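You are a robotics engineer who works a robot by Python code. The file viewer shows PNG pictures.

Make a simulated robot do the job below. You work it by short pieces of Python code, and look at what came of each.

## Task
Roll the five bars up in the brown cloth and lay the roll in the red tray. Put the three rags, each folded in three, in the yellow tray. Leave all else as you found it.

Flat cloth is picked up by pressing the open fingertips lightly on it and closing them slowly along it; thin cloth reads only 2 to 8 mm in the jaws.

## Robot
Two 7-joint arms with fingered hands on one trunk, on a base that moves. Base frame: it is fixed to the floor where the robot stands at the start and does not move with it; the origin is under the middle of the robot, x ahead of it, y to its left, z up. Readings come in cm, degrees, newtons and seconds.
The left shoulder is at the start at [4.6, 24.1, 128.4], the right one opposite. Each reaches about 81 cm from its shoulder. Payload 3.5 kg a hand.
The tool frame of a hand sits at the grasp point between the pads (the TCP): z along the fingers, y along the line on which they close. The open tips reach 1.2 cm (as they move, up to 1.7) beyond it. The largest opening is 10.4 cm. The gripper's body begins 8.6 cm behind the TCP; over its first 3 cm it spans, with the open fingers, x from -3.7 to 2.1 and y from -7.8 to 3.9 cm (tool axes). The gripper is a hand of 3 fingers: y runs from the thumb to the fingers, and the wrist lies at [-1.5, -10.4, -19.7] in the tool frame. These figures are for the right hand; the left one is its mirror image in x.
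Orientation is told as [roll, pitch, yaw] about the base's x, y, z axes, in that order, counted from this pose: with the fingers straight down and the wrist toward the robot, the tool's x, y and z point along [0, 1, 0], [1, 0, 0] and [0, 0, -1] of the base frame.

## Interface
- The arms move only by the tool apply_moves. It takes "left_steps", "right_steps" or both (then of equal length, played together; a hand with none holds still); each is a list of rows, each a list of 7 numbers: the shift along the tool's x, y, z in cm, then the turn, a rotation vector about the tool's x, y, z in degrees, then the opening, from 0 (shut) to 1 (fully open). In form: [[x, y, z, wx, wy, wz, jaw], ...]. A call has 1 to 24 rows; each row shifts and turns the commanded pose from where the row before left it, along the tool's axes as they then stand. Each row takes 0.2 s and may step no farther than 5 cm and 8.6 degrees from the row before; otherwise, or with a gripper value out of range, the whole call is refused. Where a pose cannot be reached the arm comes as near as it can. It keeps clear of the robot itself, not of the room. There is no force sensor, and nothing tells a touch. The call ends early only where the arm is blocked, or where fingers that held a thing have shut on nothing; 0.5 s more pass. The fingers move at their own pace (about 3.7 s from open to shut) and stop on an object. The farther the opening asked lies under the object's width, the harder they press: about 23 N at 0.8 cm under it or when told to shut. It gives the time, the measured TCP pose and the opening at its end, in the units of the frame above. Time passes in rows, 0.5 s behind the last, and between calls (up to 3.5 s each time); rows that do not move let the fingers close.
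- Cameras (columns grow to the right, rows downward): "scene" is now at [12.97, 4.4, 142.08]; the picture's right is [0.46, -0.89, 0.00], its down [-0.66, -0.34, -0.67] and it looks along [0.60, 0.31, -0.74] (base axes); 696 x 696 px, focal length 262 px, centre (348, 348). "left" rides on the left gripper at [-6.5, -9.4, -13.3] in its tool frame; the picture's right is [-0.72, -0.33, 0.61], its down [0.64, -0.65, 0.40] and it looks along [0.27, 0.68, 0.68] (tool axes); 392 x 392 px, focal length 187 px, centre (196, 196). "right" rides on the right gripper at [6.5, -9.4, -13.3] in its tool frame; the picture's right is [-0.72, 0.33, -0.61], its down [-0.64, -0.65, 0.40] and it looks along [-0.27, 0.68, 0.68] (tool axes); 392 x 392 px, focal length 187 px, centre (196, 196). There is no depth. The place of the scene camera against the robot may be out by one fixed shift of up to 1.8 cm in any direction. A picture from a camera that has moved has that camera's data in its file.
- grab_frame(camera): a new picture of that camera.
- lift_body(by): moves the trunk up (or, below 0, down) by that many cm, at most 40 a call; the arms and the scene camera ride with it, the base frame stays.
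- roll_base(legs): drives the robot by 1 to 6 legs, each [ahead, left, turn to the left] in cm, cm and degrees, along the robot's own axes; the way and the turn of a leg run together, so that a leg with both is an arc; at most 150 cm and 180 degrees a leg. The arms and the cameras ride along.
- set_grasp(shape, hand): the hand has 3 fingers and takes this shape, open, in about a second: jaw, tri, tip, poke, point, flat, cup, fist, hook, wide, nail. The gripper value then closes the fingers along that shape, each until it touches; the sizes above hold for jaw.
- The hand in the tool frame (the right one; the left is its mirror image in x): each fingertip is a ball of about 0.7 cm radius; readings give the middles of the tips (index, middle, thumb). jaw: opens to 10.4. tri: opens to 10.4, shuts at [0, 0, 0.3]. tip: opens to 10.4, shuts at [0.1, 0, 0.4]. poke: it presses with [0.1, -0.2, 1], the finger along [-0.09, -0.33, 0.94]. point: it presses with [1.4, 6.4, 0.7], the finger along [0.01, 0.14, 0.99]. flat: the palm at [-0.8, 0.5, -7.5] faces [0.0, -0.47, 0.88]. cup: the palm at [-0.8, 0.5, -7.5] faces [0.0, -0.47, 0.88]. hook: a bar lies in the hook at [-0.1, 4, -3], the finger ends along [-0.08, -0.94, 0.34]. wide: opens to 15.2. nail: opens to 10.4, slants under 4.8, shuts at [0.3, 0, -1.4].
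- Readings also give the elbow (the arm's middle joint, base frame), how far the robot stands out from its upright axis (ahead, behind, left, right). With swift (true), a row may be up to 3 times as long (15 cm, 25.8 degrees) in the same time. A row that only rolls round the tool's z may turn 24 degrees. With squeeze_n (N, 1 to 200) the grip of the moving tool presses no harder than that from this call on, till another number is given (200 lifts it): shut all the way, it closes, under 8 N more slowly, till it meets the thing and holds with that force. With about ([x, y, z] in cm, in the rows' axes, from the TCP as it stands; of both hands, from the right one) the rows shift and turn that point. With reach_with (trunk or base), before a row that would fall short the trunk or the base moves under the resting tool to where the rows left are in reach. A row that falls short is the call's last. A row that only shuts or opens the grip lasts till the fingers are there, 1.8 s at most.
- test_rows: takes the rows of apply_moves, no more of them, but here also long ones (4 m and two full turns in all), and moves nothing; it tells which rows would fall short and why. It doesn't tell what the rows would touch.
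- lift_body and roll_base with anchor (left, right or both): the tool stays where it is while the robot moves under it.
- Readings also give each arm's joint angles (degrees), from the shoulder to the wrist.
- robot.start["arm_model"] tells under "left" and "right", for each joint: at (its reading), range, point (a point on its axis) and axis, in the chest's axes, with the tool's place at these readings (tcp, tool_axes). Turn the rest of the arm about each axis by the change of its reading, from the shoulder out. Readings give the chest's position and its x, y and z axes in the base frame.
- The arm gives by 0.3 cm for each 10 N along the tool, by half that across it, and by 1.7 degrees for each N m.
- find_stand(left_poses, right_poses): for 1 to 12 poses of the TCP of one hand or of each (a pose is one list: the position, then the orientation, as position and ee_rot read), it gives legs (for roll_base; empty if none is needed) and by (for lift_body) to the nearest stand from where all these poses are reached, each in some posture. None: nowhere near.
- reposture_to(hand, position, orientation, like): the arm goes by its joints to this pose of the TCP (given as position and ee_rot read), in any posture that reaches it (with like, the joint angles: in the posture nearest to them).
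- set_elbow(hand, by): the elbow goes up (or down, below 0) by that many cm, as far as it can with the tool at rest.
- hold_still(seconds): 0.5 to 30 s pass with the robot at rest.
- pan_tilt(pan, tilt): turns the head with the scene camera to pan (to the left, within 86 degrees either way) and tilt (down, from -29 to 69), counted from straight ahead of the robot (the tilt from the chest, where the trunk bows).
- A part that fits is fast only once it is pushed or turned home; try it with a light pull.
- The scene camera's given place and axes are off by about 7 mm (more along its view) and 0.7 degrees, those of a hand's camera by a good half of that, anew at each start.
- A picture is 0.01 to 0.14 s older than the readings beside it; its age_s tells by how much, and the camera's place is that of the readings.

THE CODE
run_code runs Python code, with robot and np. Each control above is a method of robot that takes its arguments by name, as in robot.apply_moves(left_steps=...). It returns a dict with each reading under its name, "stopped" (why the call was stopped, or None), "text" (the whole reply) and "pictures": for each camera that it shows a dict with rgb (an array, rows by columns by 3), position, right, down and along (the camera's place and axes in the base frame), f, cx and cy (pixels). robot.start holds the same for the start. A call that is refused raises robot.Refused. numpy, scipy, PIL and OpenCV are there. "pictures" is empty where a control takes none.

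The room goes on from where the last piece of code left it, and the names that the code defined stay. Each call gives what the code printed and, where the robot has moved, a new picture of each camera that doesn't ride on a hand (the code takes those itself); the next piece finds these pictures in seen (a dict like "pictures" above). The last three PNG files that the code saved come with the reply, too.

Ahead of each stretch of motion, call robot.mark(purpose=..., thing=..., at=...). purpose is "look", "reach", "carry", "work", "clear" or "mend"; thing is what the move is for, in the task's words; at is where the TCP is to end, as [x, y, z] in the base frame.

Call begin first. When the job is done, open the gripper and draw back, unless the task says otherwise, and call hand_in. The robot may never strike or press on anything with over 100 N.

Request:
begin()

```text
The code runs in /workdir/runs/start0.
clock: 0.0
left_position: [38.37, 37.16, 108.58]
left_ee_rot: [-0.1, 0.0, -0.1]
left_grip_width: 10.37
left_shape: jaw
left_fingertips: [[-0.61, 5.78, 0.29], [1.08, 5.9, 0.39], [0.0, -5.9, 0.19]]
left_joint angles: [-6.6, 71.0, 20.9, 135.1, 60.7, -80.0, 36.6]
left_elbow: [5.6, 52.9, 119.2]
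right_position: [46.75, -6.9, 105.98]
right_ee_rot: [0.0, 0.0, 0.0]
right_grip_width: 10.37
right_shape: jaw
right_fingertips: [[0.59, 5.77, 0.36], [-1.11, 5.87, 0.44], [0.05, -5.82, 0.12]]
right_joint angles: [75.3, 27.2, -74.7, 116.5, 40.3, -97.7, 78.7]
right_elbow: [31.4, -35.4, 120.1]
trunk travel left (down, up): [-38.0, 37.4]
robot x, y, heading: [-0.19, 0.2, 0.0]
stands out: [54.0, 24.0, 60.0, 42.0]
chest position: [2.61, 0.0, 128.59]
chest axes: [[0.9974, 0.0, -0.0724], [0.0, 1.0, 0.0], [0.0724, 0.0, 0.9974]]
head pan, tilt: [27.1, 47.7]
at 0 s; pictures: scene
```

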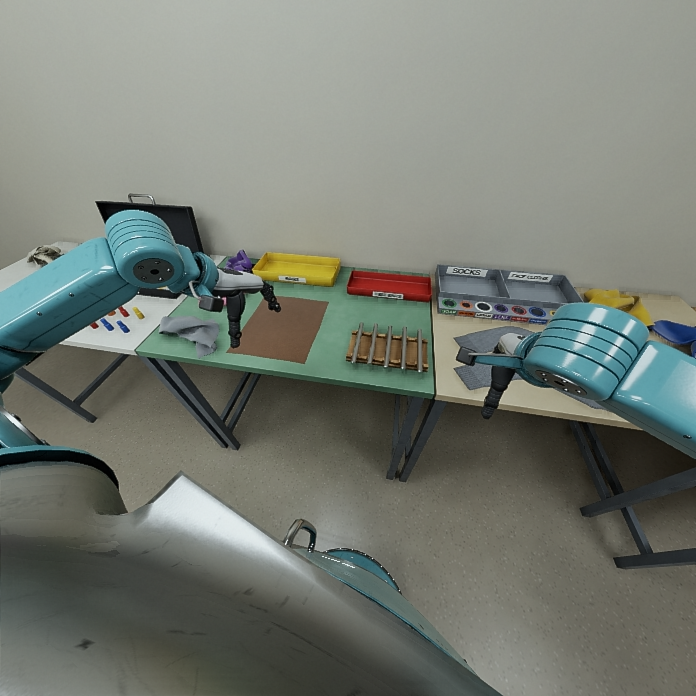

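```python
import numpy as np, cv2
from PIL import Image
s=robot.start
print({k:v for k,v in s.items() if k not in('pictures','text')})
p=s['pictures']['scene']
print({k:v for k,v in p.items() if k!='rgb'})
im=Image.fromarray(p['rgb'])
im.crop((130,220,460,420)).resize((1650,1000),Image.LANCZOS).save('a.png')
im.crop((400,220,696,440)).resize((1480,1100),Image.LANCZOS).save('b.png')
im.crop((0,180,260,400)).resize((1300,1100),Image.LANCZOS).save('c.png')
```

```text
{'stopped': None, 'clock': 0.0, 'left_position': [38.37, 37.16, 108.58], 'left_ee_rot': [-0.1, 0.0, -0.1], 'left_grip_width': 10.37, 'left_shape': 'jaw', 'left_fingertips': [[-0.61, 5.78, 0.29], [1.08, 5.9, 0.39], [0.0, -5.9, 0.19]], 'left_joint angles': [-6.6, 71.0, 20.9, 135.1, 60.7, -80.0, 36.6], 'left_elbow': [5.6, 52.9, 119.2], 'right_position': [46.75, -6.9, 105.98], 'right_ee_rot': [0.0, 0.0, 0.0], 'right_grip_width': 10.37, 'right_shape': 'jaw', 'right_fingertips': [[0.59, 5.77, 0.36], [-1.11, 5.87, 0.44], [0.05, -5.82, 0.12]], 'right_joint angles': [75.3, 27.2, -74.7, 116.5, 40.3, -97.7, 78.7], 'right_elbow': [31.4, -35.4, 120.1], 'trunk travel left (down, up)': [-38.0, 37.4], 'robot x, y, heading': [-0.19, 0.2, 0.0], 'stands out': [54.0, 24.0, 60.0, 42.0], 'chest position': [2.61, 0.0, 128.59], 'chest axes': [[0.9974, 0.0, -0.0724], [0.0, 1.0, 0.0], [0.0724, 0.0, 0.9974]], 'head pan, tilt': [27.1, 47.7], 'arm_model': {'left': {'at': [-6.58, 70.98, 20.87, 135.07, 60.67, -80.01, 36.57], 'range': [[-66.0, 170.0], [-23.0, 147.0], [-147.0, 147.0], [2.0, 144.0], [-164.0, 164.0], [-115.0, 115.0], [-172.0, 172.0]], 'point': [[2.0, 17.35, 0.0], [2.0, 24.05, 0.0], [1.66, 32.61, -2.93], [3.65, 52.9, -9.11], [11.86, 49.82, -5.83], [25.29, 38.7, 1.55], [28.9, 38.69, -2.59]], 'axis': [[0.0, -1.0, 0.0], [0.9934, 0.0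, -0.1146], [0.0373, -0.9454, 0.3237], [0.2528, -0.3044, -0.9184], [-0.7092, 0.5874, -0.3899], [-0.45, -0.8029, -0.391], [-0.6575, 0.0015, 0.7535]], 'slides': [False, False, False, False, False, False, False], 'tcp': [37.12, 37.16, -17.37], 'tool_axes': [[0.0013, 1.0, -0.0009], [0.9974, -0.0013, 0.0717], [0.0717, -0.001, -0.9974]]}, 'right': {'at': [75.29, 27.22, -74.74, 116.49, 40.31, -97.71, 78.71], 'range': [[-66.0, 170.0], [-23.0, 147.0], [-147.0, 147.0], [2.0, 144.0], [-164.0, 164.0], [-115.0, 115.0], [-172.0, 172.0]], 'point': [[2.0, -17.35, 0.0], [2.0, -24.05, 0.0], [9.78, -28.19, -2.04], [29.36, -35.38, -6.4], [32.72, -26.8, -4.76], [33.82, -8.4, -0.44], [37.44, -8.4, -4.59]], 'axis': [[0.0, -1.0, 0.0], [-0.2539, 0.0, -0.9672], [0.8601, -0.4574, -0.2258], [0.1285, -0.2341, 0.9637], [0.0581, 0.9719, 0.2283], [0.7385, -0.1957, 0.6452], [0.6579, -0.0005, -0.7531]], 'slides': [False, False, False, False, False, False, False], 'tcp': [45.66, -6.9, -19.36], 'tool_axes': [[0.0003, 1.0, -0.0004], [0.9974, -0.0003, 0.0721], [0.0721, -0.0004, -0.9974]]}}}
{'position': array([ 12.97,   4.4 , 142.08]), 'right': array([ 0.4553, -0.8903,  0.    ]), 'down': array([-0.6586, -0.3368, -0.6729]), 'along': array([ 0.5991,  0.3064, -0.7397]), 'f': 261.7, 'cx': 348.0, 'cy': 348.0, 'age_s': 0.028}
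at 0 s; pictures: a.png, b.png, c.png
```

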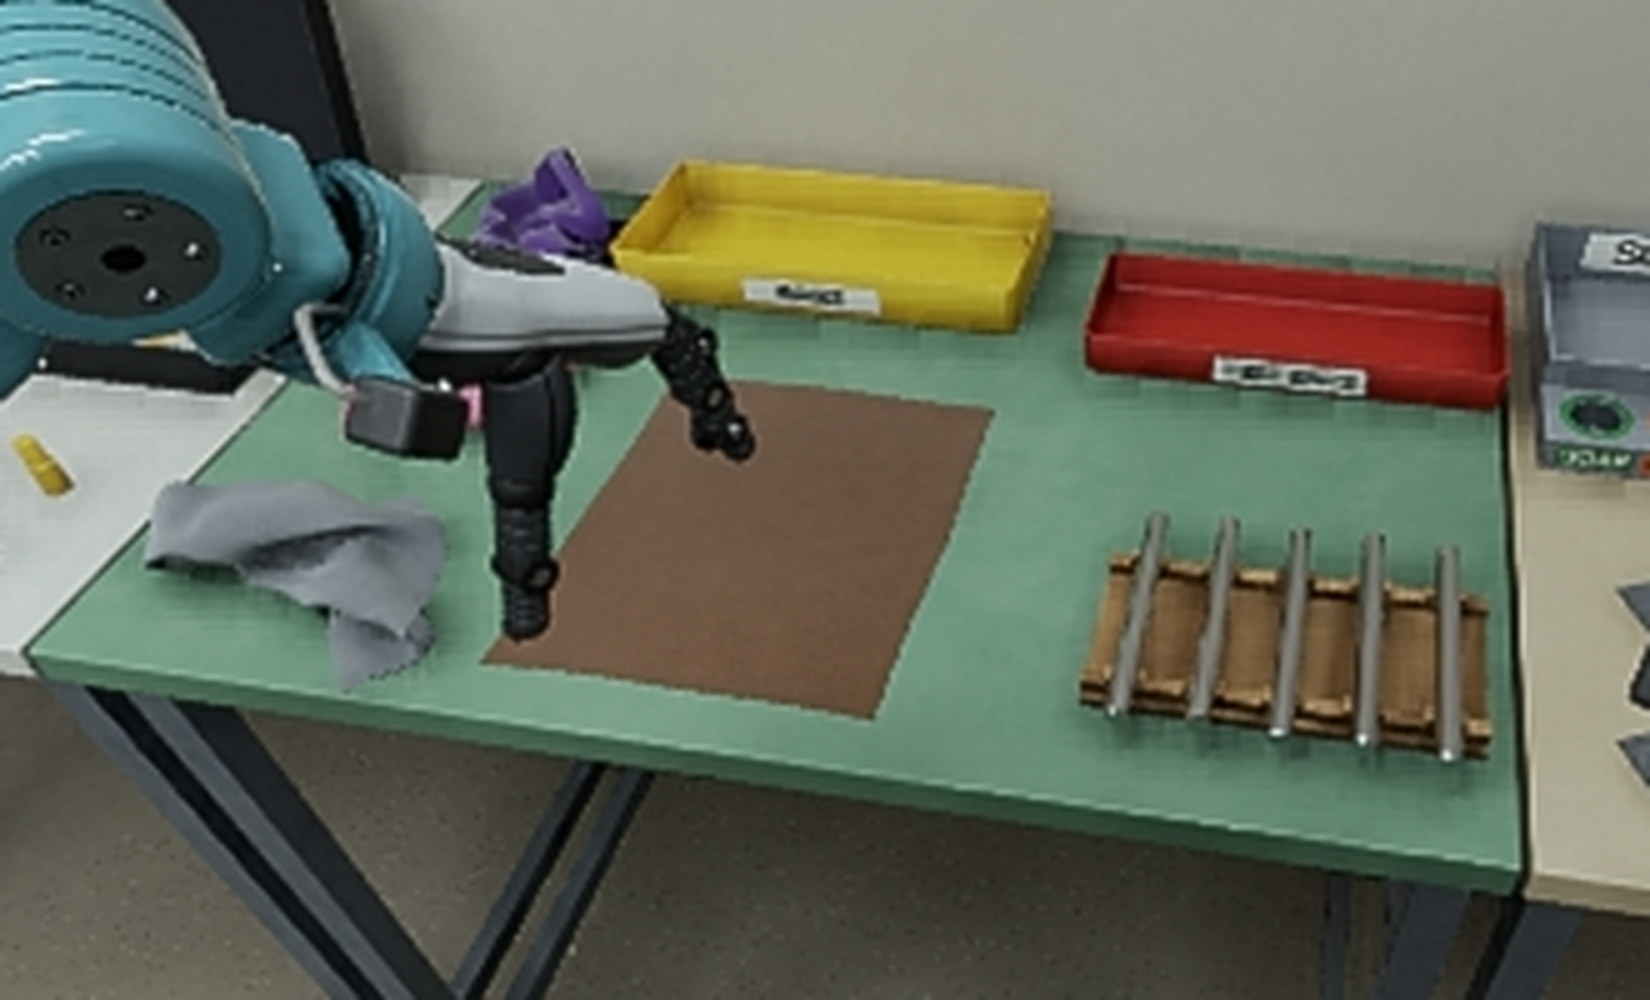

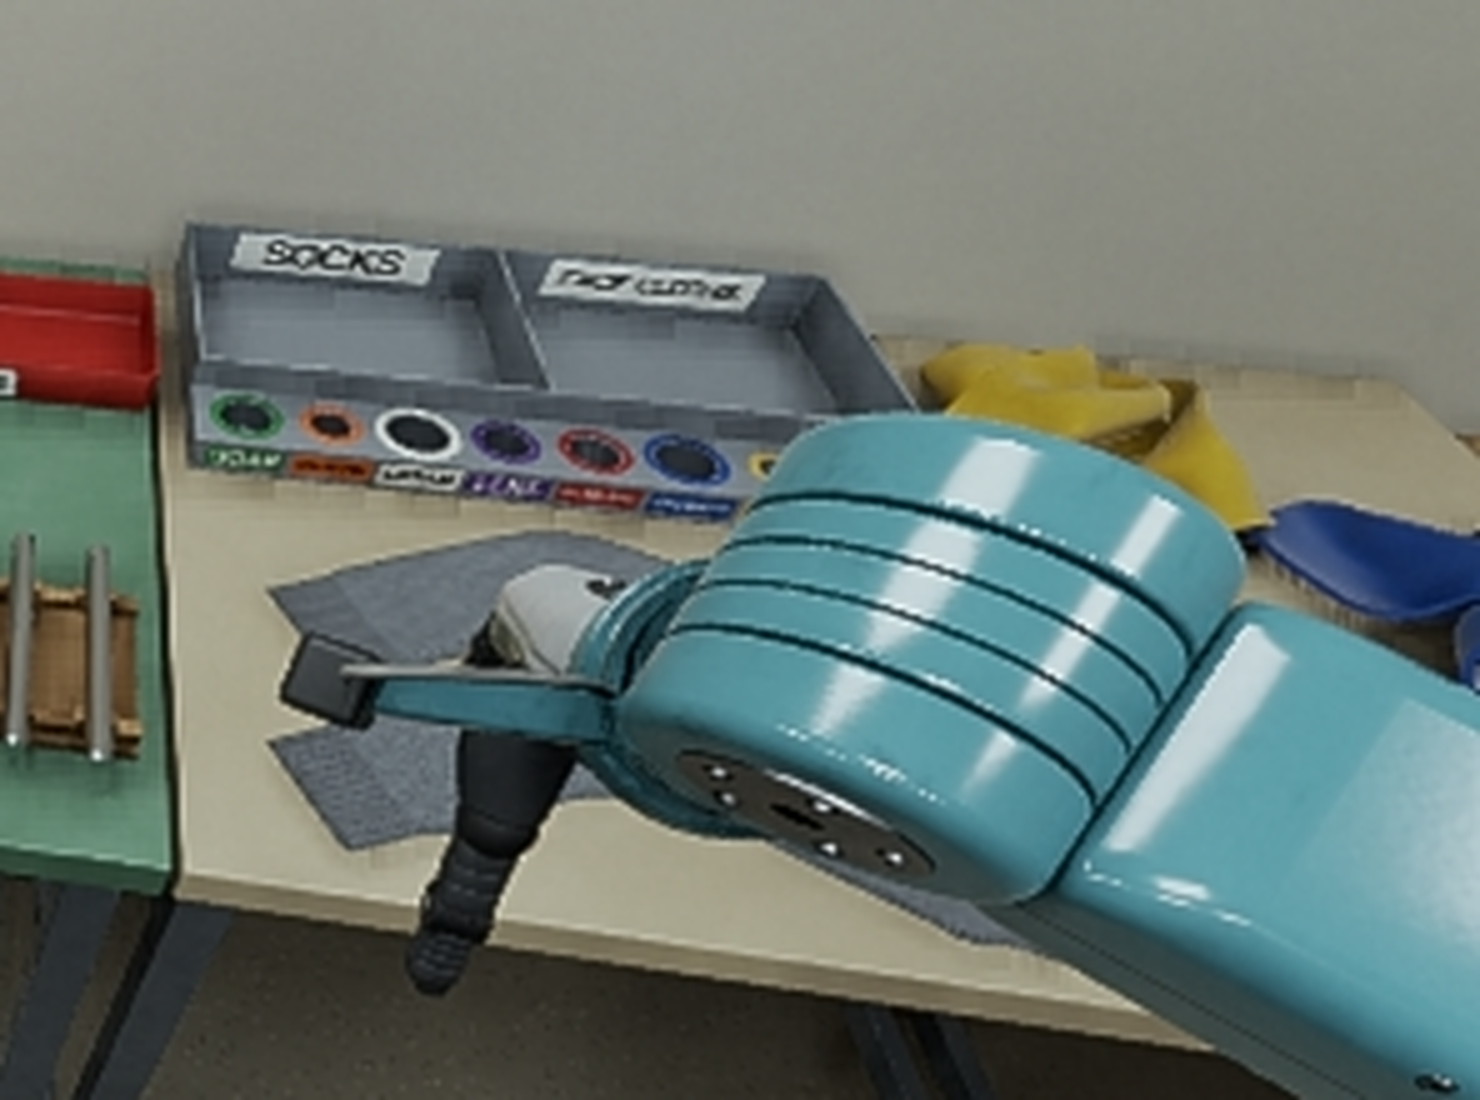

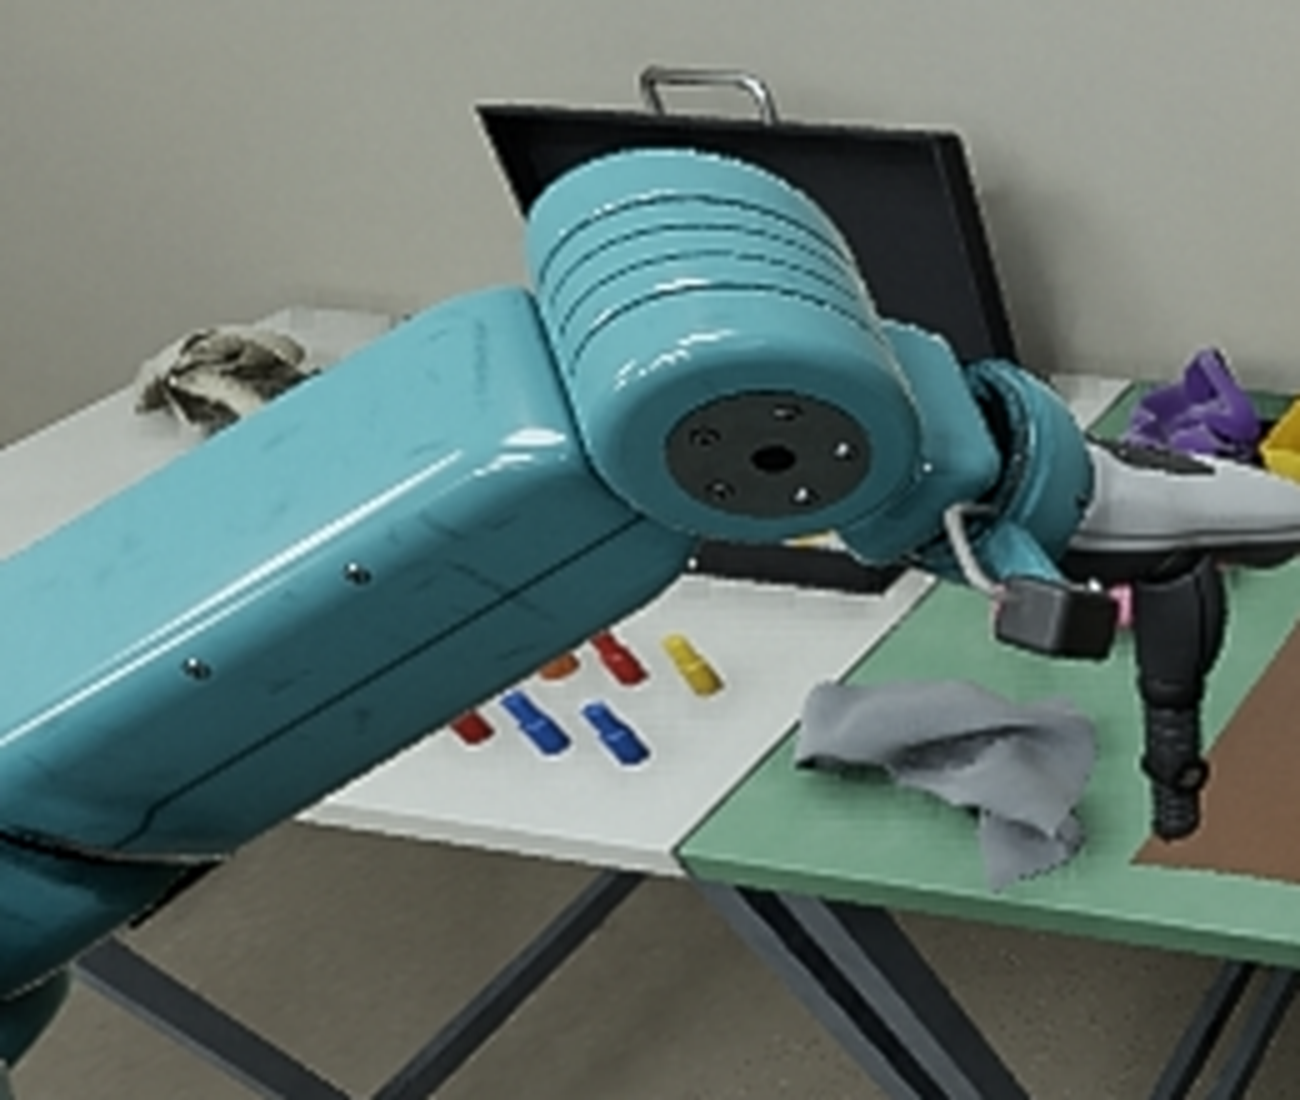

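```python
def save(name,rgb,sc=3,box=None):
    im=Image.fromarray(rgb)
    if box: im=im.crop(box)
    im=im.resize((int(im.width*sc),int(im.height*sc)),Image.LANCZOS); im.save(name)
L0=robot.grab_frame(camera='left'); R0=robot.grab_frame(camera='right')
print(L0['text']); print(L0.keys())
L0=L0['pictures']['left']; R0=R0['pictures']['right']
S0=p
save('a.png',L0['rgb']);save('b.png',R0['rgb'])
print({k:v for k,v in L0.items() if k!='rgb'});print({k:v for k,v in R0.items() if k!='rgb'})
print([m for m in dir(robot) if not m.startswith('_')])
```

```text
taken
dict_keys(['stopped', 'text', 'taken', 'pictures'])
{'position': array([ 28.86,  30.71, 121.86]), 'right': array([-0.327 , -0.7202, -0.6119]), 'down': array([-0.6518,  0.6407, -0.4057]), 'along': array([ 0.6842,  0.2661, -0.679 ]), 'f': 186.9, 'cx': 196.0, 'cy': 196.0, 'age_s': 0.044}
{'position': array([ 37.33,  -0.28, 119.31]), 'right': array([ 0.3257, -0.7183,  0.6149]), 'down': array([-0.6526, -0.6413, -0.4035]), 'along': array([ 0.6841, -0.2699, -0.6776]), 'f': 186.9, 'cx': 196.0, 'cy': 196.0, 'age_s': 0.052}
['Refused', 'start']
at 0 s; pictures: a.png, b.png
```

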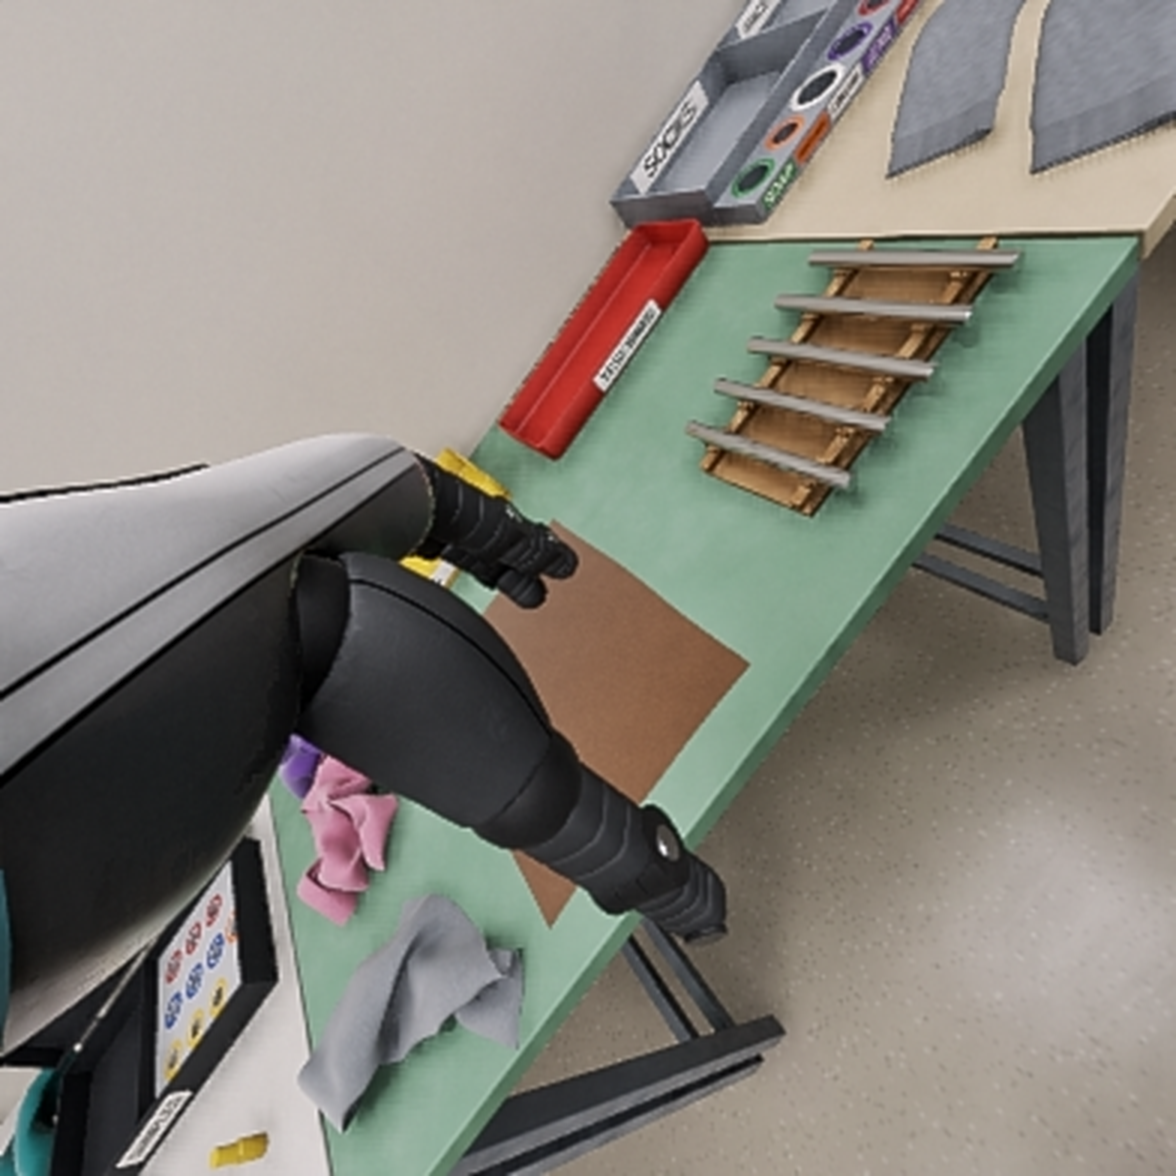

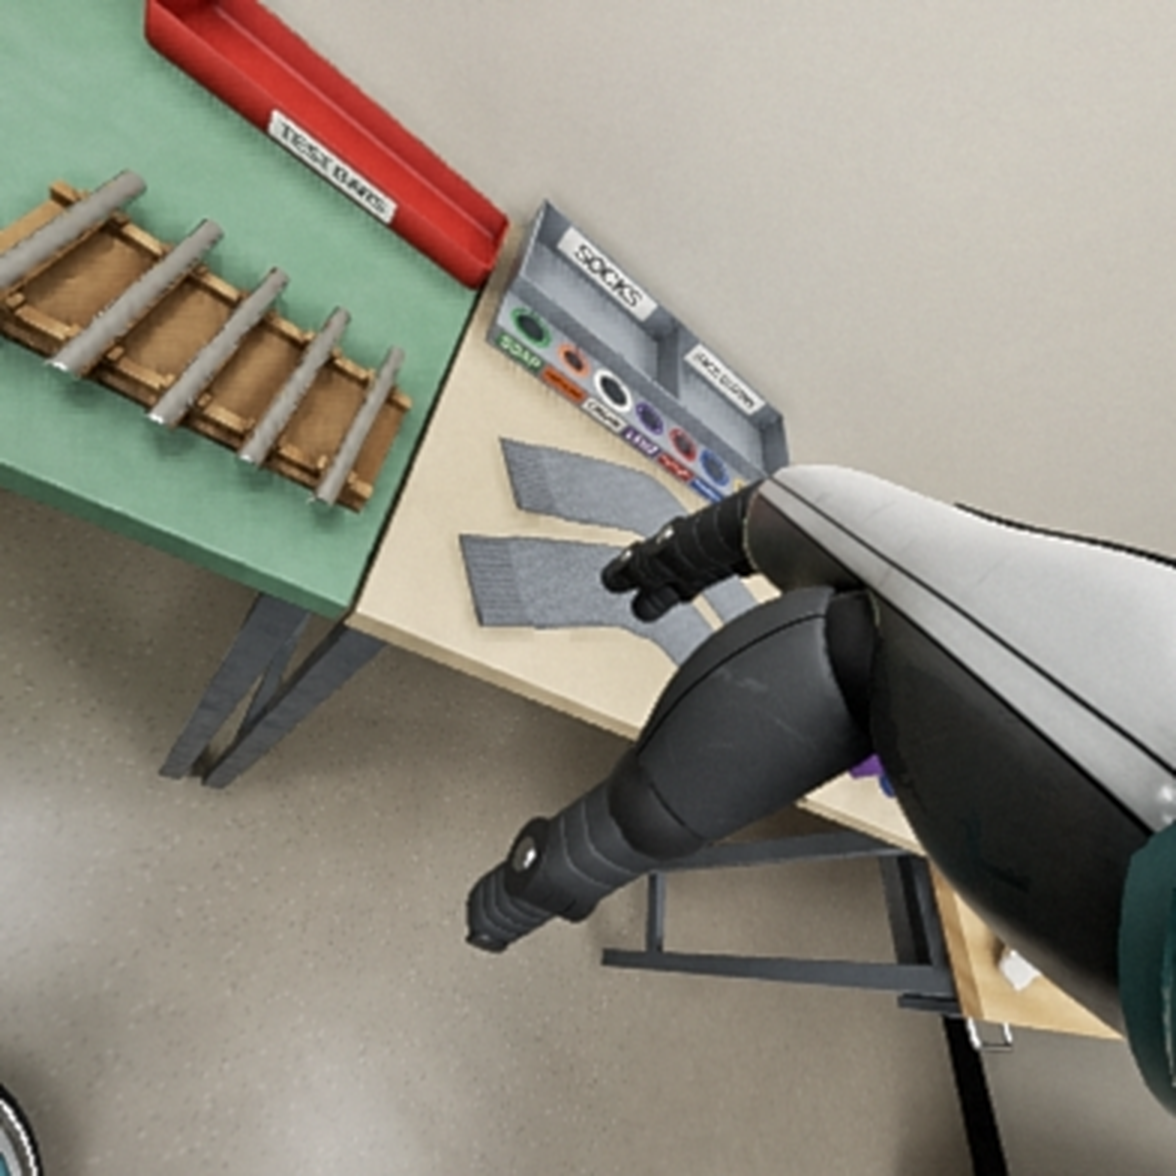

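```python
def ray(c,u,v):
    d=np.array(c['along'])+np.array(c['right'])*(u-c['cx'])/c['f']+np.array(c['down'])*(v-c['cy'])/c['f']
    return np.array(c['position'],float),d/np.linalg.norm(d)
def onz(c,u,v,z):
    o,d=ray(c,u,v); return o+d*(z-o[2])/d[2]
def proj(c,P):
    q=np.asarray(P,float)-c['position']; a=q@c['along']
    return np.stack([c['cx']+c['f']*(q@c['right'])/a,c['cy']+c['f']*(q@c['down'])/a],-1)
def tri(*obs):
    A=np.zeros((3,3));b=np.zeros(3);rs=[]
    for c,u,v in obs:
        o,d=ray(c,u,v);M=np.eye(3)-np.outer(d,d);A+=M;b+=M@o;rs.append((o,M))
    P=np.linalg.solve(A,b)
    return P.round(2),[round(float(np.linalg.norm(M@(P-o))),2) for o,M in rs]
sa=lambda x,y:(S0,130+x/5,220+y/5)
l=lambda x,y:(L0,x/3,y/3)
r=lambda x,y:(R0,x/3,y/3)
print('tablecorner',tri(sa(1522,868),l(1140,237),r(347,603)))
print('cloth nr',tri(sa(873,718),l(749,664)))
print('cloth nl',tri(sa(481,662),l(551,928)))
print('cloth fr',tri(sa(995,410),l(553,521)))
for a,b,c in [((1117,712),(848,480),(60,368)),((1197,715),(887,424),(157,418)),((1278,733),(931,371),(250,460)),((1365,740),(968,313),(323,500))]:
    print('bar',tri(sa(*a),l(*b)))
print('bar5',tri(sa(1449,755),l(1016,259),r(323,500)))
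print('bar5 far',tri(sa(1449,550),l(810,259),r(396,352)))
print('bar1 far',tri(sa(1158,515),l(690,429),r(135,180)))
print('red nl top',tri(sa(1087,330),l(535,447)))
```

```text
tablecorner (array([55.92,  0.86, 85.14]), [0.77, 0.39, 0.45])
cloth nr (array([49.5 , 36.84, 83.84]), [0.3, 0.3])
cloth nl (array([43.42, 62.91, 80.93]), [0.32, 0.32])
cloth fr (array([77.38, 45.09, 84.28]), [0.73, 0.73])
bar (array([53.66, 23.38, 87.69]), [0.5, 0.5])
bar (array([54.77, 19.26, 88.4 ]), [0.41, 0.41])
bar (array([55.76, 15.03, 88.33]), [0.5, 0.5])
bar (array([57.4 , 10.82, 88.39]), [0.54, 0.54])
bar5 (array([59.23,  6.11, 87.56]), [0.81, 0.39, 0.5])
bar5 far (array([74.97, 10.99, 87.31]), [0.86, 0.76, 0.33])
bar1 far (array([69.95, 28.33, 86.94]), [0.72, 0.49, 0.26])
red nl top (array([84.12, 41.25, 88.31]), [0.89, 0.89])
at 0 s; pictures: none, as the robot has not moved
```

```python
def ortho(c,z,x0,x1,y0,y1,ppc=10,ang=0,org=(0,0),grid=10,name=None):
    # picture: up = +x', left = +y'
    H=int((x1-x0)*ppc);W=int((y1-y0)*ppc)
    X=x1-(np.arange(H)+.5)/ppc;Y=y1-(np.arange(W)+.5)/ppc
    XX,YY=np.meshgrid(X,Y,indexing='ij')
    ca,sn=np.cos(np.radians(ang)),np.sin(np.radians(ang))
    P=np.stack([org[0]+ca*XX-sn*YY,org[1]+sn*XX+ca*YY,np.full_like(XX,z)],-1)
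    uv=proj(c,P).astype(np.float32)-0.5
    a=(P-c['position'])@c['along']; uv[a<=1]=-10
    im=cv2.remap(np.ascontiguousarray(c['rgb']),uv[...,0],uv[...,1],cv2.INTER_CUBIC)
    if grid:
        ov=im.copy()
        for x in np.arange(np.ceil(x0/grid)*grid,x1,grid):
            v=int((x1-x)*ppc);cv2.line(ov,(0,v),(W,v),(255,255,255),1);cv2.putText(im,'%g'%x,(2,v-2),0,.45,(0,0,255),1);cv2.putText(ov,'%g'%x,(2,v-2),0,.45,(0,0,255),1)
        for y in np.arange(np.ceil(y0/grid)*grid,y1,grid):
            u=int((y1-y)*ppc);cv2.line(ov,(u,0),(u,H),(255,255,255),1);cv2.putText(im,'%g'%y,(u+2,12),0,.45,(0,0,255),1);cv2.putText(ov,'%g'%y,(u+2,12),0,.45,(0,0,255),1)
        im=cv2.addWeighted(im,.7,ov,.3,0)
    if name: Image.fromarray(im).save(name)
    return im
ortho(S0,84.5,20,120,-20,120,name='a.png');ortho(L0,84.5,20,120,-20,120,name='b.png');ortho(R0,84.5,20,120,-20,120,name='c.png');
```

```text
at 0 s; pictures: a.png, b.png, c.png
```

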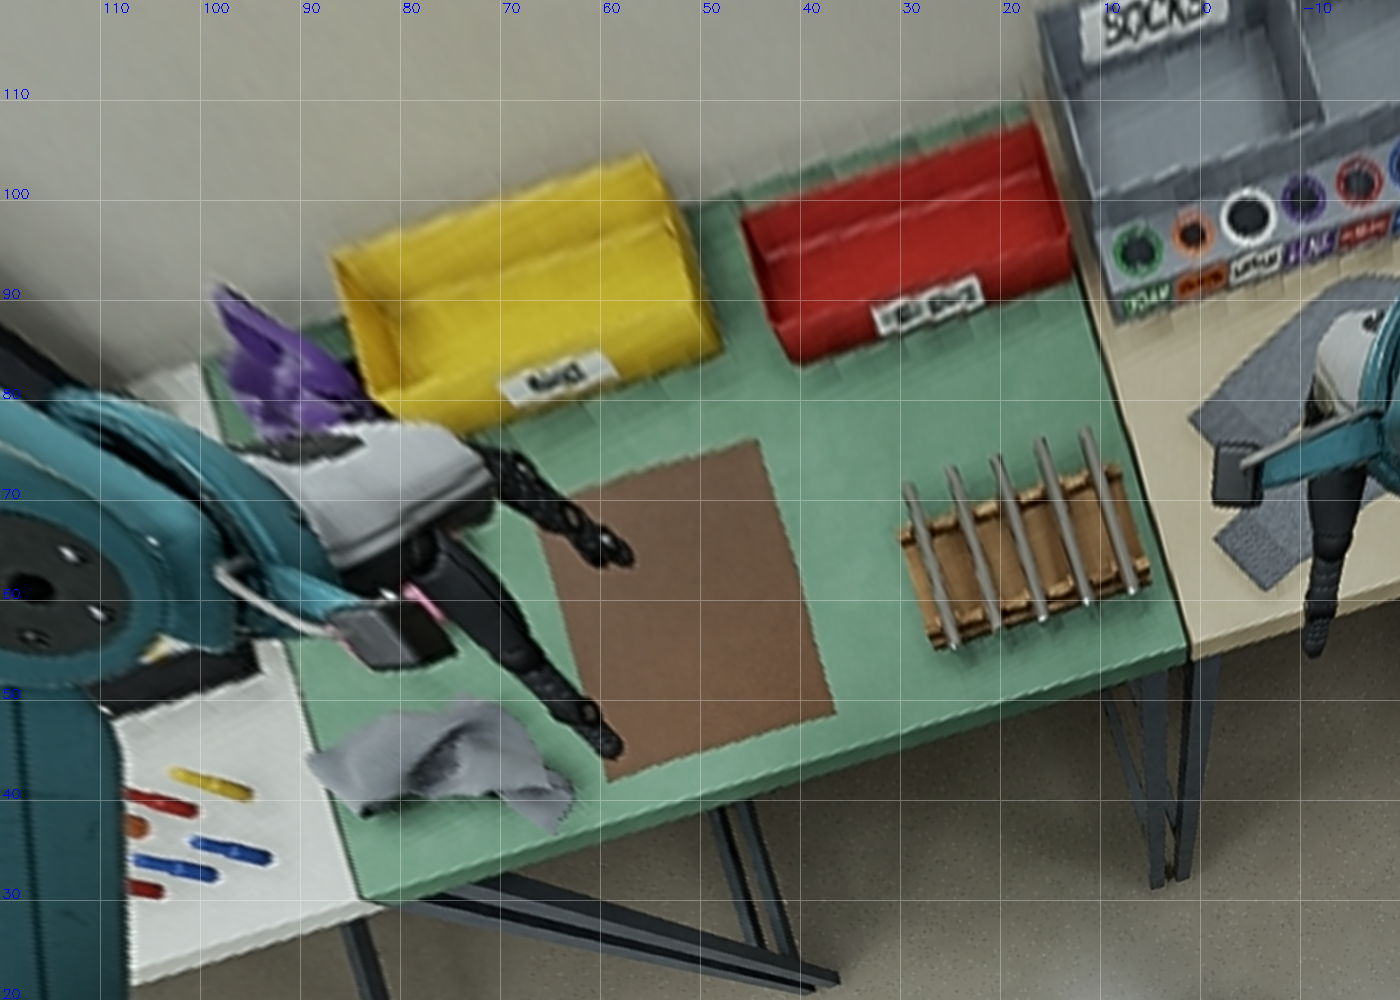

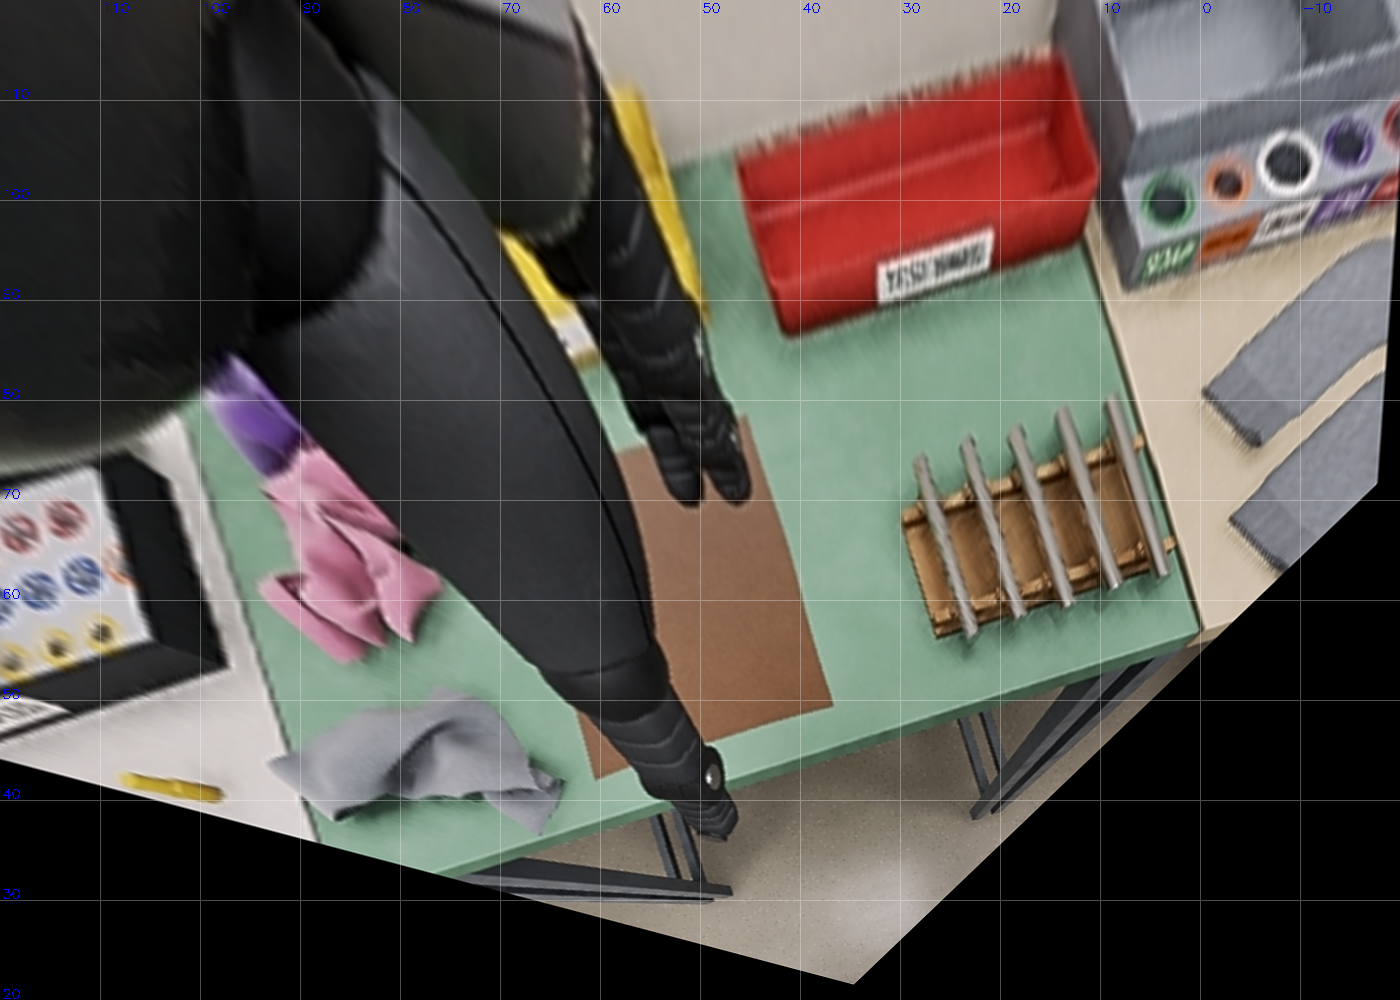

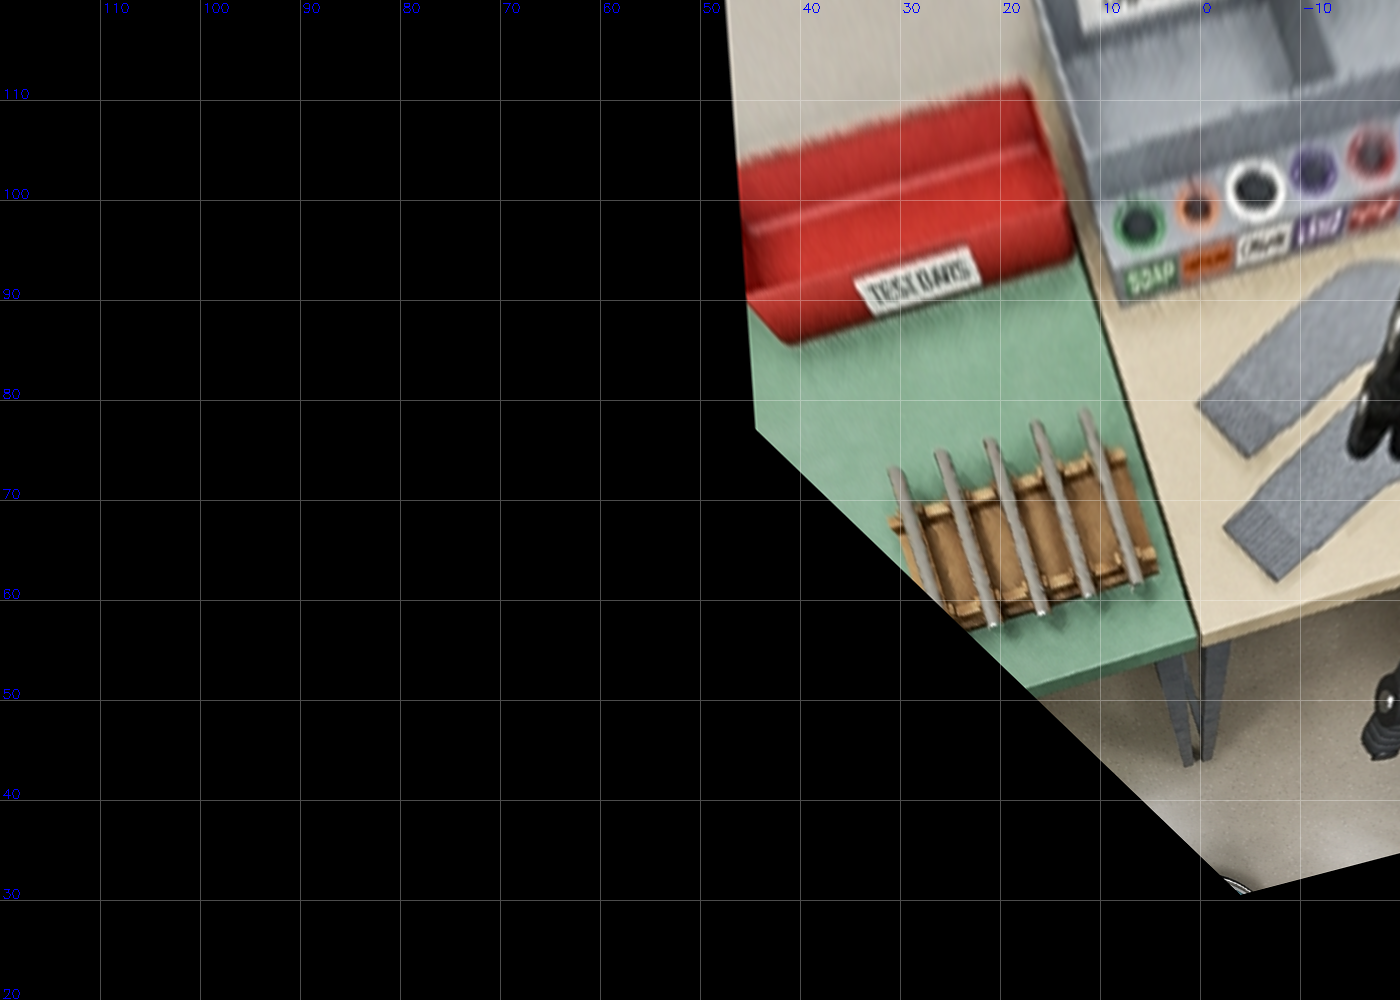

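```python
import time
from scipy.spatial.transform import Rotation as Rot, Slerp
RB=np.array([[0,1,0],[1,0,0],[0,0,-1]],float).T
def R_of(rpy): return Rot.from_euler('xyz',rpy,degrees=True).as_matrix()@RB
def rpy_of(R): return Rot.from_matrix(R@RB.T).as_euler('xyz',degrees=True)
TA=17.3;TO=np.array([55.9,0.9,0.])
def RT(): return Rot.from_euler('z',TA,degrees=True).as_matrix()
def T(x,y=None,z=None):
    v=np.array(x if y is None else [x,y,z],float); return TO+v@RT().T
def iT(P): return (np.asarray(P,float)-TO)@RT()
def RTo(roll=0,pitch=0,yaw=0): return RT()@R_of([roll,pitch,yaw])
def pose(p,o): return list(T(p))+list(rpy_of(RTo(*o)))
for nm,Lp,Rp in [('cloth',[pose([5,56,86],[0,0,0]),pose([30,56,86],[0,0,0])],[pose([5,40,86],[0,0,0]),pose([30,40,86],[0,0,0])]),
   ('all',[pose([5,56,86],[0,0,0]),pose([47,62,88],[0,0,0]),pose([47,80,88],[0,0,0])],[pose([5,40,86],[0,0,0]),pose([12,4,88],[0,0,90]),pose([45,16,88],[0,0,0]),pose([47,45,88],[0,0,0])])]:
    print(nm,robot.find_stand(left_poses=Lp,right_poses=Rp)['text'])
```

```text
cloth legs: [[15.0, 37.5, 0.0], [0.0, 0.0, 15.0]]
by: -10.0
all legs: None
by: None
at 0 s; pictures: scene
```

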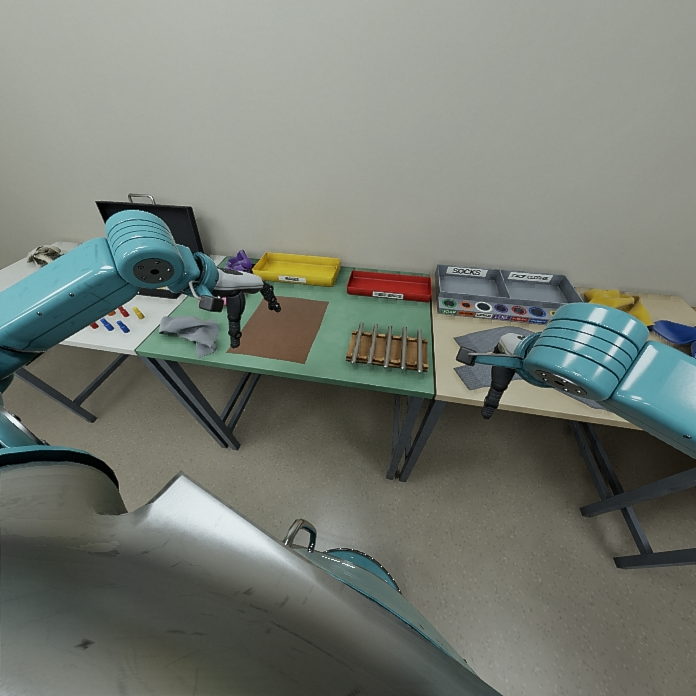

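```python
from scipy.optimize import least_squares
AM=s['arm_model']
def rotm(a,t):
    K=np.array([[0,-a[2],a[1]],[a[2],0,-a[0]],[-a[1],a[0],0]]);return np.eye(3)+np.sin(t)*K+(1-np.cos(t))*K@K
def fk(h,q,full=False):
    m=AM[h];R=np.eye(3);t=np.zeros(3);pts=[]
    for i in range(7):
        a=np.array(m['axis'][i]);a=a/np.linalg.norm(a);pp=np.array(m['point'][i])
        pts.append(R@pp+t)
        Ri=rotm(a,np.radians(q[i]-m['at'][i]));t=R@(pp-Ri@pp)+t;R=R@Ri
    P=R@np.array(m['tcp'])+t;Rt=R@np.array(m['tool_axes']).T
    return (P,Rt,pts) if full else (P,Rt)
def ik(h,P,R,q0=None,tries=6,seed=0):
    m=AM[h];lo,hi=np.array(m['range']).T;rng=np.random.default_rng(seed);best=None
    for k in range(tries):
        q=np.array(q0 if (k==0 and q0 is not None) else m['at'] if k==0 else lo+(hi-lo)*(0.25+0.5*rng.random(7)),float)
        def f(x):
            p_,r_=fk(h,x)
            return np.r_[p_-P,Rot.from_matrix(r_@R.T).as_rotvec()*30,0.15*((x-(lo+hi)/2)/((hi-lo)/2))**3]
        o=least_squares(f,np.clip(q,lo+1,hi-1),bounds=(lo,hi),max_nfev=60)
        e=np.linalg.norm(o.fun[:6])
        if best is None or e<best[0]: best=(e,o.x)
        if e<0.1: break
    return best
def chk(h,p,o,stand,cz=128.6,cx=2.6,bow=4.15):
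    Rc=Rot.from_euler('y',bow,degrees=True).as_matrix()
    P=Rc.T@(np.array(p,float)-np.array([stand[0]+cx,stand[1],cz]));R=Rc.T@R_of(o)
    e,q=ik(h,P,R);el=Rc@fk(h,q,True)[2][3]+np.array([stand[0]+cx,stand[1],cz])
    print(h,p,o,'err %.2f'%e,q.round(0),'elbow',el.round(0))
for st,cz in [((-31,44),128.6),((-31,44),120)]:
  print(st,cz)
  for h,p_,o in [('right',[12,4,88],[0,0,90]),('right',[12,4,88],[0,0,-90]),('right',[12,23,88],[0,0,90]),('right',[12,23,88],[0,0,-90]),('right',[12,48,86],[0,0,0]),('right',[5,40,86],[20,0,0]),('right',[20,44,87],[20,-35,0]),('right',[20,44,87],[20,35,0]),('right',[30,44,87],[20,35,0]),('right',[45,16,88],[0,-20,0]),('left',[46,78,88],[0,-20,0]),('left',[10,78,88],[0,0,0])]:
    chk(h,p_,o,st,cz)
```

```text
(-31, 44) 128.6
right [12, 4, 88] [0, 0, 90] err 0.00 [  56.   60.  -71.   64.  119.  -71. -101.] elbow [-12.  -5. 118.]
right [12, 4, 88] [0, 0, -90] err 0.00 [ 61.  54. -85.  97.  43. -99. 139.] elbow [ -9.  -3. 118.]
right [12, 23, 88] [0, 0, 90] err 0.00 [ 45.  48. -58.  88.  93. -64. -66.] elbow [-11.  -1. 113.]
right [12, 23, 88] [0, 0, -90] err 0.00 [  78.   24. -108.   92.   63. -102.  165.] elbow [  1.  10. 120.]
right [12, 48, 86] [0, 0, 0] err 0.00 [ 46.   6. -79.  91.   6. -86.  79.] elbow [ -6.  19. 106.]
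right [5, 40, 86] [20, 0, 0] err 0.00 [ 22.  32. -64. 119.  -0. -68.  80.] elbow [-17.   6. 103.]
right [20, 44, 87] [20, -35, 0] err 0.00 [ 28.  19. -66.  89. -46. -44. 101.] elbow [-14.  13. 102.]
right [20, 44, 87] [20, 35, 0] err 0.00 [ 65.   7. -77.  51.  72. -66.  52.] elbow [  0.  19. 114.]
right [30, 44, 87] [20, 35, 0] err 4.50 [ 68. -15.   4.  11.   4. -65.  22.] elbow [  1.  28. 118.]
right [45, 16, 88] [0, -20, 0] err 2.37 [ 63.   4.   9.  11.  15. -14. -23.] elbow [  1.  17. 116.]
left [46, 78, 88] [0, -20, 0] err 4.01 [  72.   15. -124.   11.   -6.    5.  128.] elbow [  1.  73. 116.]
left [10, 78, 88] [0, 0, 0] err 0.00 [ -0.  56. -18. 117.  27. -58.  39.] elbow [-25.  92. 111.]
(-31, 44) 120
right [12, 4, 88] [0, 0, 90] err 0.00 [ 54.  66. -55.  76. 113. -81. -89.] elbow [-14.  -7. 112.]
right [12, 4, 88] [0, 0, -90] err 0.00 [  86.   58. -103.  107.   57. -101.  142.] elbow [ -8.  -4. 117.]
right [12, 23, 88] [0, 0, 90] err 0.00 [ 57.  54. -62.  98.  99. -68. -57.] elbow [-10.  -3. 109.]
right [12, 23, 88] [0, 0, -90] err 0.00 [  99.   24. -119.  102.   81.  -99.  168.] elbow [  2.  10. 121.]
right [12, 48, 86] [0, 0, 0] err 0.00 [ 75.   8. -98. 102.  33. -89.  99.] elbow [  2.  19. 110.]
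right [5, 40, 86] [20, 0, 0] err 0.00 [ 35.  34. -67. 132.  10. -83.  84.] elbow [-12.   5.  98.]
right [20, 44, 87] [20, -35, 0] err 0.00 [ 38.  24. -71. 105. -30. -57.  92.] elbow [-10.  10.  96.]
right [20, 44, 87] [20, 35, 0] err 0.00 [ 76.  13. -82.  64.  79. -71.  61.] elbow [  2.  16. 111.]
right [30, 44, 87] [20, 35, 0] err 2.61 [ 77. -17.  23.  11. -13. -74.  22.] elbow [  2.  28. 114.]
right [45, 16, 88] [0, -20, 0] err 0.00 [ 70.  17. -57.  28.  42. -25.  17.] elbow [  1.  13. 109.]
left [46, 78, 88] [0, -20, 0] err 1.10 [ 72.  10.  16.  11.  15. -24. -31.] elbow [  2.  74. 111.]
left [10, 78, 88] [0, 0, 0] err 0.00 [ 11.  73. -25. 128.  38. -62.  51.] elbow [-23.  96. 110.]
at 0 s; pictures: none, as the robot has not moved
```

```python
ST=dict(s)
def upd(r):
    for k,v in r.items():
        if k not in('pictures','text'): ST[k]=v
    return r
def leg_to(xp,yp,hd=None):
    x,y,h=ST['robot x, y, heading'];hd=TA if hd is None else hd
    d=T(xp,yp,0)[:2]-[x,y];c_,s_=np.cos(np.radians(h)),np.sin(np.radians(h));d=np.array([c_*d[0]+s_*d[1],-s_*d[0]+c_*d[1]])
    th=np.radians(hd-h)
    if abs(th)>1e-4: d=np.linalg.solve(np.array([[np.sin(th),-(1-np.cos(th))],[1-np.cos(th),np.sin(th)]])/th,d)
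    return [float(d[0]),float(d[1]),float(hd-h)]
robot.mark(purpose='reach',thing='the five bars',at=list(T(12,23,100)))
lg=leg_to(-29,45);print(lg)
r_=upd(robot.roll_base(legs=[lg]));print(r_['text'])
r_=upd(robot.pan_tilt(pan=0,tilt=52));print(r_['text'])
```

```text
[20.19585826268423, 32.506148829740006, 17.3]
clock: 2.7
left_position: [40.45, 80.81, 108.55]
left_ee_rot: [-0.1, 0.1, 17.1]
left_grip_width: 10.37
left_shape: jaw
left_fingertips: [[-0.61, 5.78, 0.29], [1.08, 5.9, 0.39], [0.0, -5.9, 0.19]]
left_joint angles: [-6.6, 71.0, 20.9, 135.1, 60.7, -80.0, 36.6]
left_elbow: [4.5, 86.1, 119.2]
right_position: [61.45, 41.18, 105.97]
right_ee_rot: [-0.1, 0.0, 17.1]
right_grip_width: 10.37
right_shape: jaw
right_fingertips: [[0.59, 5.77, 0.36], [-1.11, 5.87, 0.44], [0.05, -5.82, 0.12]]
right_joint angles: [75.3, 27.2, -74.7, 116.5, 40.3, -97.7, 78.7]
right_elbow: [55.2, 9.4, 120.1]
trunk travel left (down, up): [-38.0, 37.4]
robot x, y, heading: [15.12, 33.9, 16.9]
stands out: [54.0, 24.0, 60.0, 42.0]
chest position: [17.23, 34.77, 128.59]
chest axes: [[0.9531, 0.294, -0.0725], [-0.2948, 0.9556, -0.0005], [0.0691, 0.0219, 0.9974]]
head pan, tilt: [27.1, 47.7]
clock: 4.0
left_position: [40.46, 80.8, 108.58]
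left_ee_rot: [-0.1, 0.0, 17.1]
left_grip_width: 10.37
left_shape: jaw
left_fingertips: [[-0.61, 5.78, 0.29], [1.08, 5.9, 0.39], [0.0, -5.9, 0.19]]
left_joint angles: [-6.6, 71.0, 20.9, 135.1, 60.7, -80.0, 36.6]
left_elbow: [4.5, 86.2, 119.2]
right_position: [61.46, 41.17, 105.98]
right_ee_rot: [0.0, 0.0, 17.1]
right_grip_width: 10.37
right_shape: jaw
right_fingertips: [[0.59, 5.77, 0.36], [-1.11, 5.87, 0.44], [0.05, -5.82, 0.12]]
right_joint angles: [75.3, 27.2, -74.7, 116.5, 40.3, -97.7, 78.7]
right_elbow: [55.2, 9.4, 120.1]
trunk travel left (down, up): [-38.0, 37.4]
robot x, y, heading: [15.13, 33.94, 17.0]
stands out: [54.0, 24.0, 60.0, 42.0]
chest position: [17.25, 34.75, 128.59]
chest axes: [[0.953, 0.2941, -0.0724], [-0.2949, 0.9555, 0.0], [0.0692, 0.0214, 0.9974]]
head pan, tilt: [0.0, 52.0]
at 4 s; pictures: scene
```

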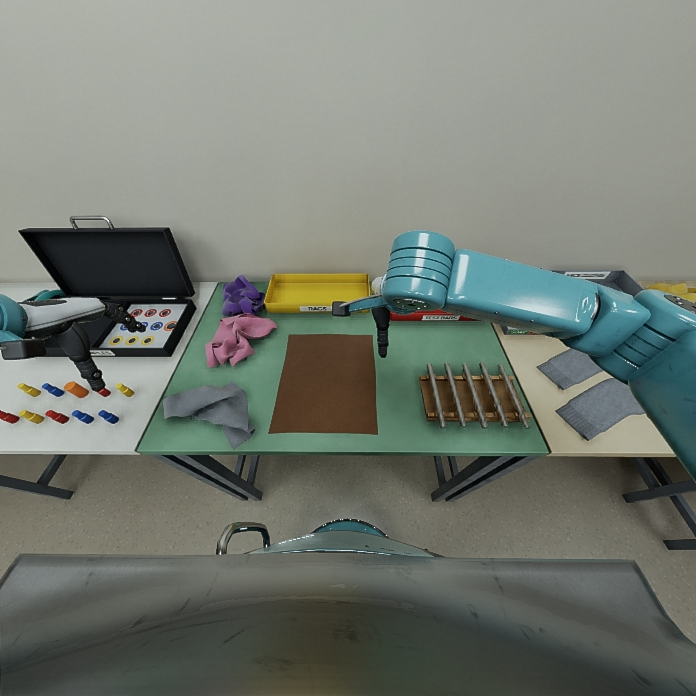

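```python
S1=seen['scene']
def grab(c): return robot.grab_frame(camera=c)['pictures'][c]
L1=grab('left');R1=grab('right')
save('a.png',S1['rgb'],4,(130,250,560,480));save('b.png',L1['rgb']);save('c.png',R1['rgb'])
print({k:v for k,v in S1.items() if k!='rgb'})
```

```text
{'position': array([ 27.65,  37.95, 141.37]), 'right': array([ 0.2949, -0.9555,  0.    ]), 'down': array([-0.7533, -0.2325, -0.6153]), 'along': array([ 0.5879,  0.1814, -0.7883]), 'f': 261.7, 'cx': 348.0, 'cy': 348.0, 'age_s': 0.032}
at 4 s; pictures: a.png, b.png, c.png
```

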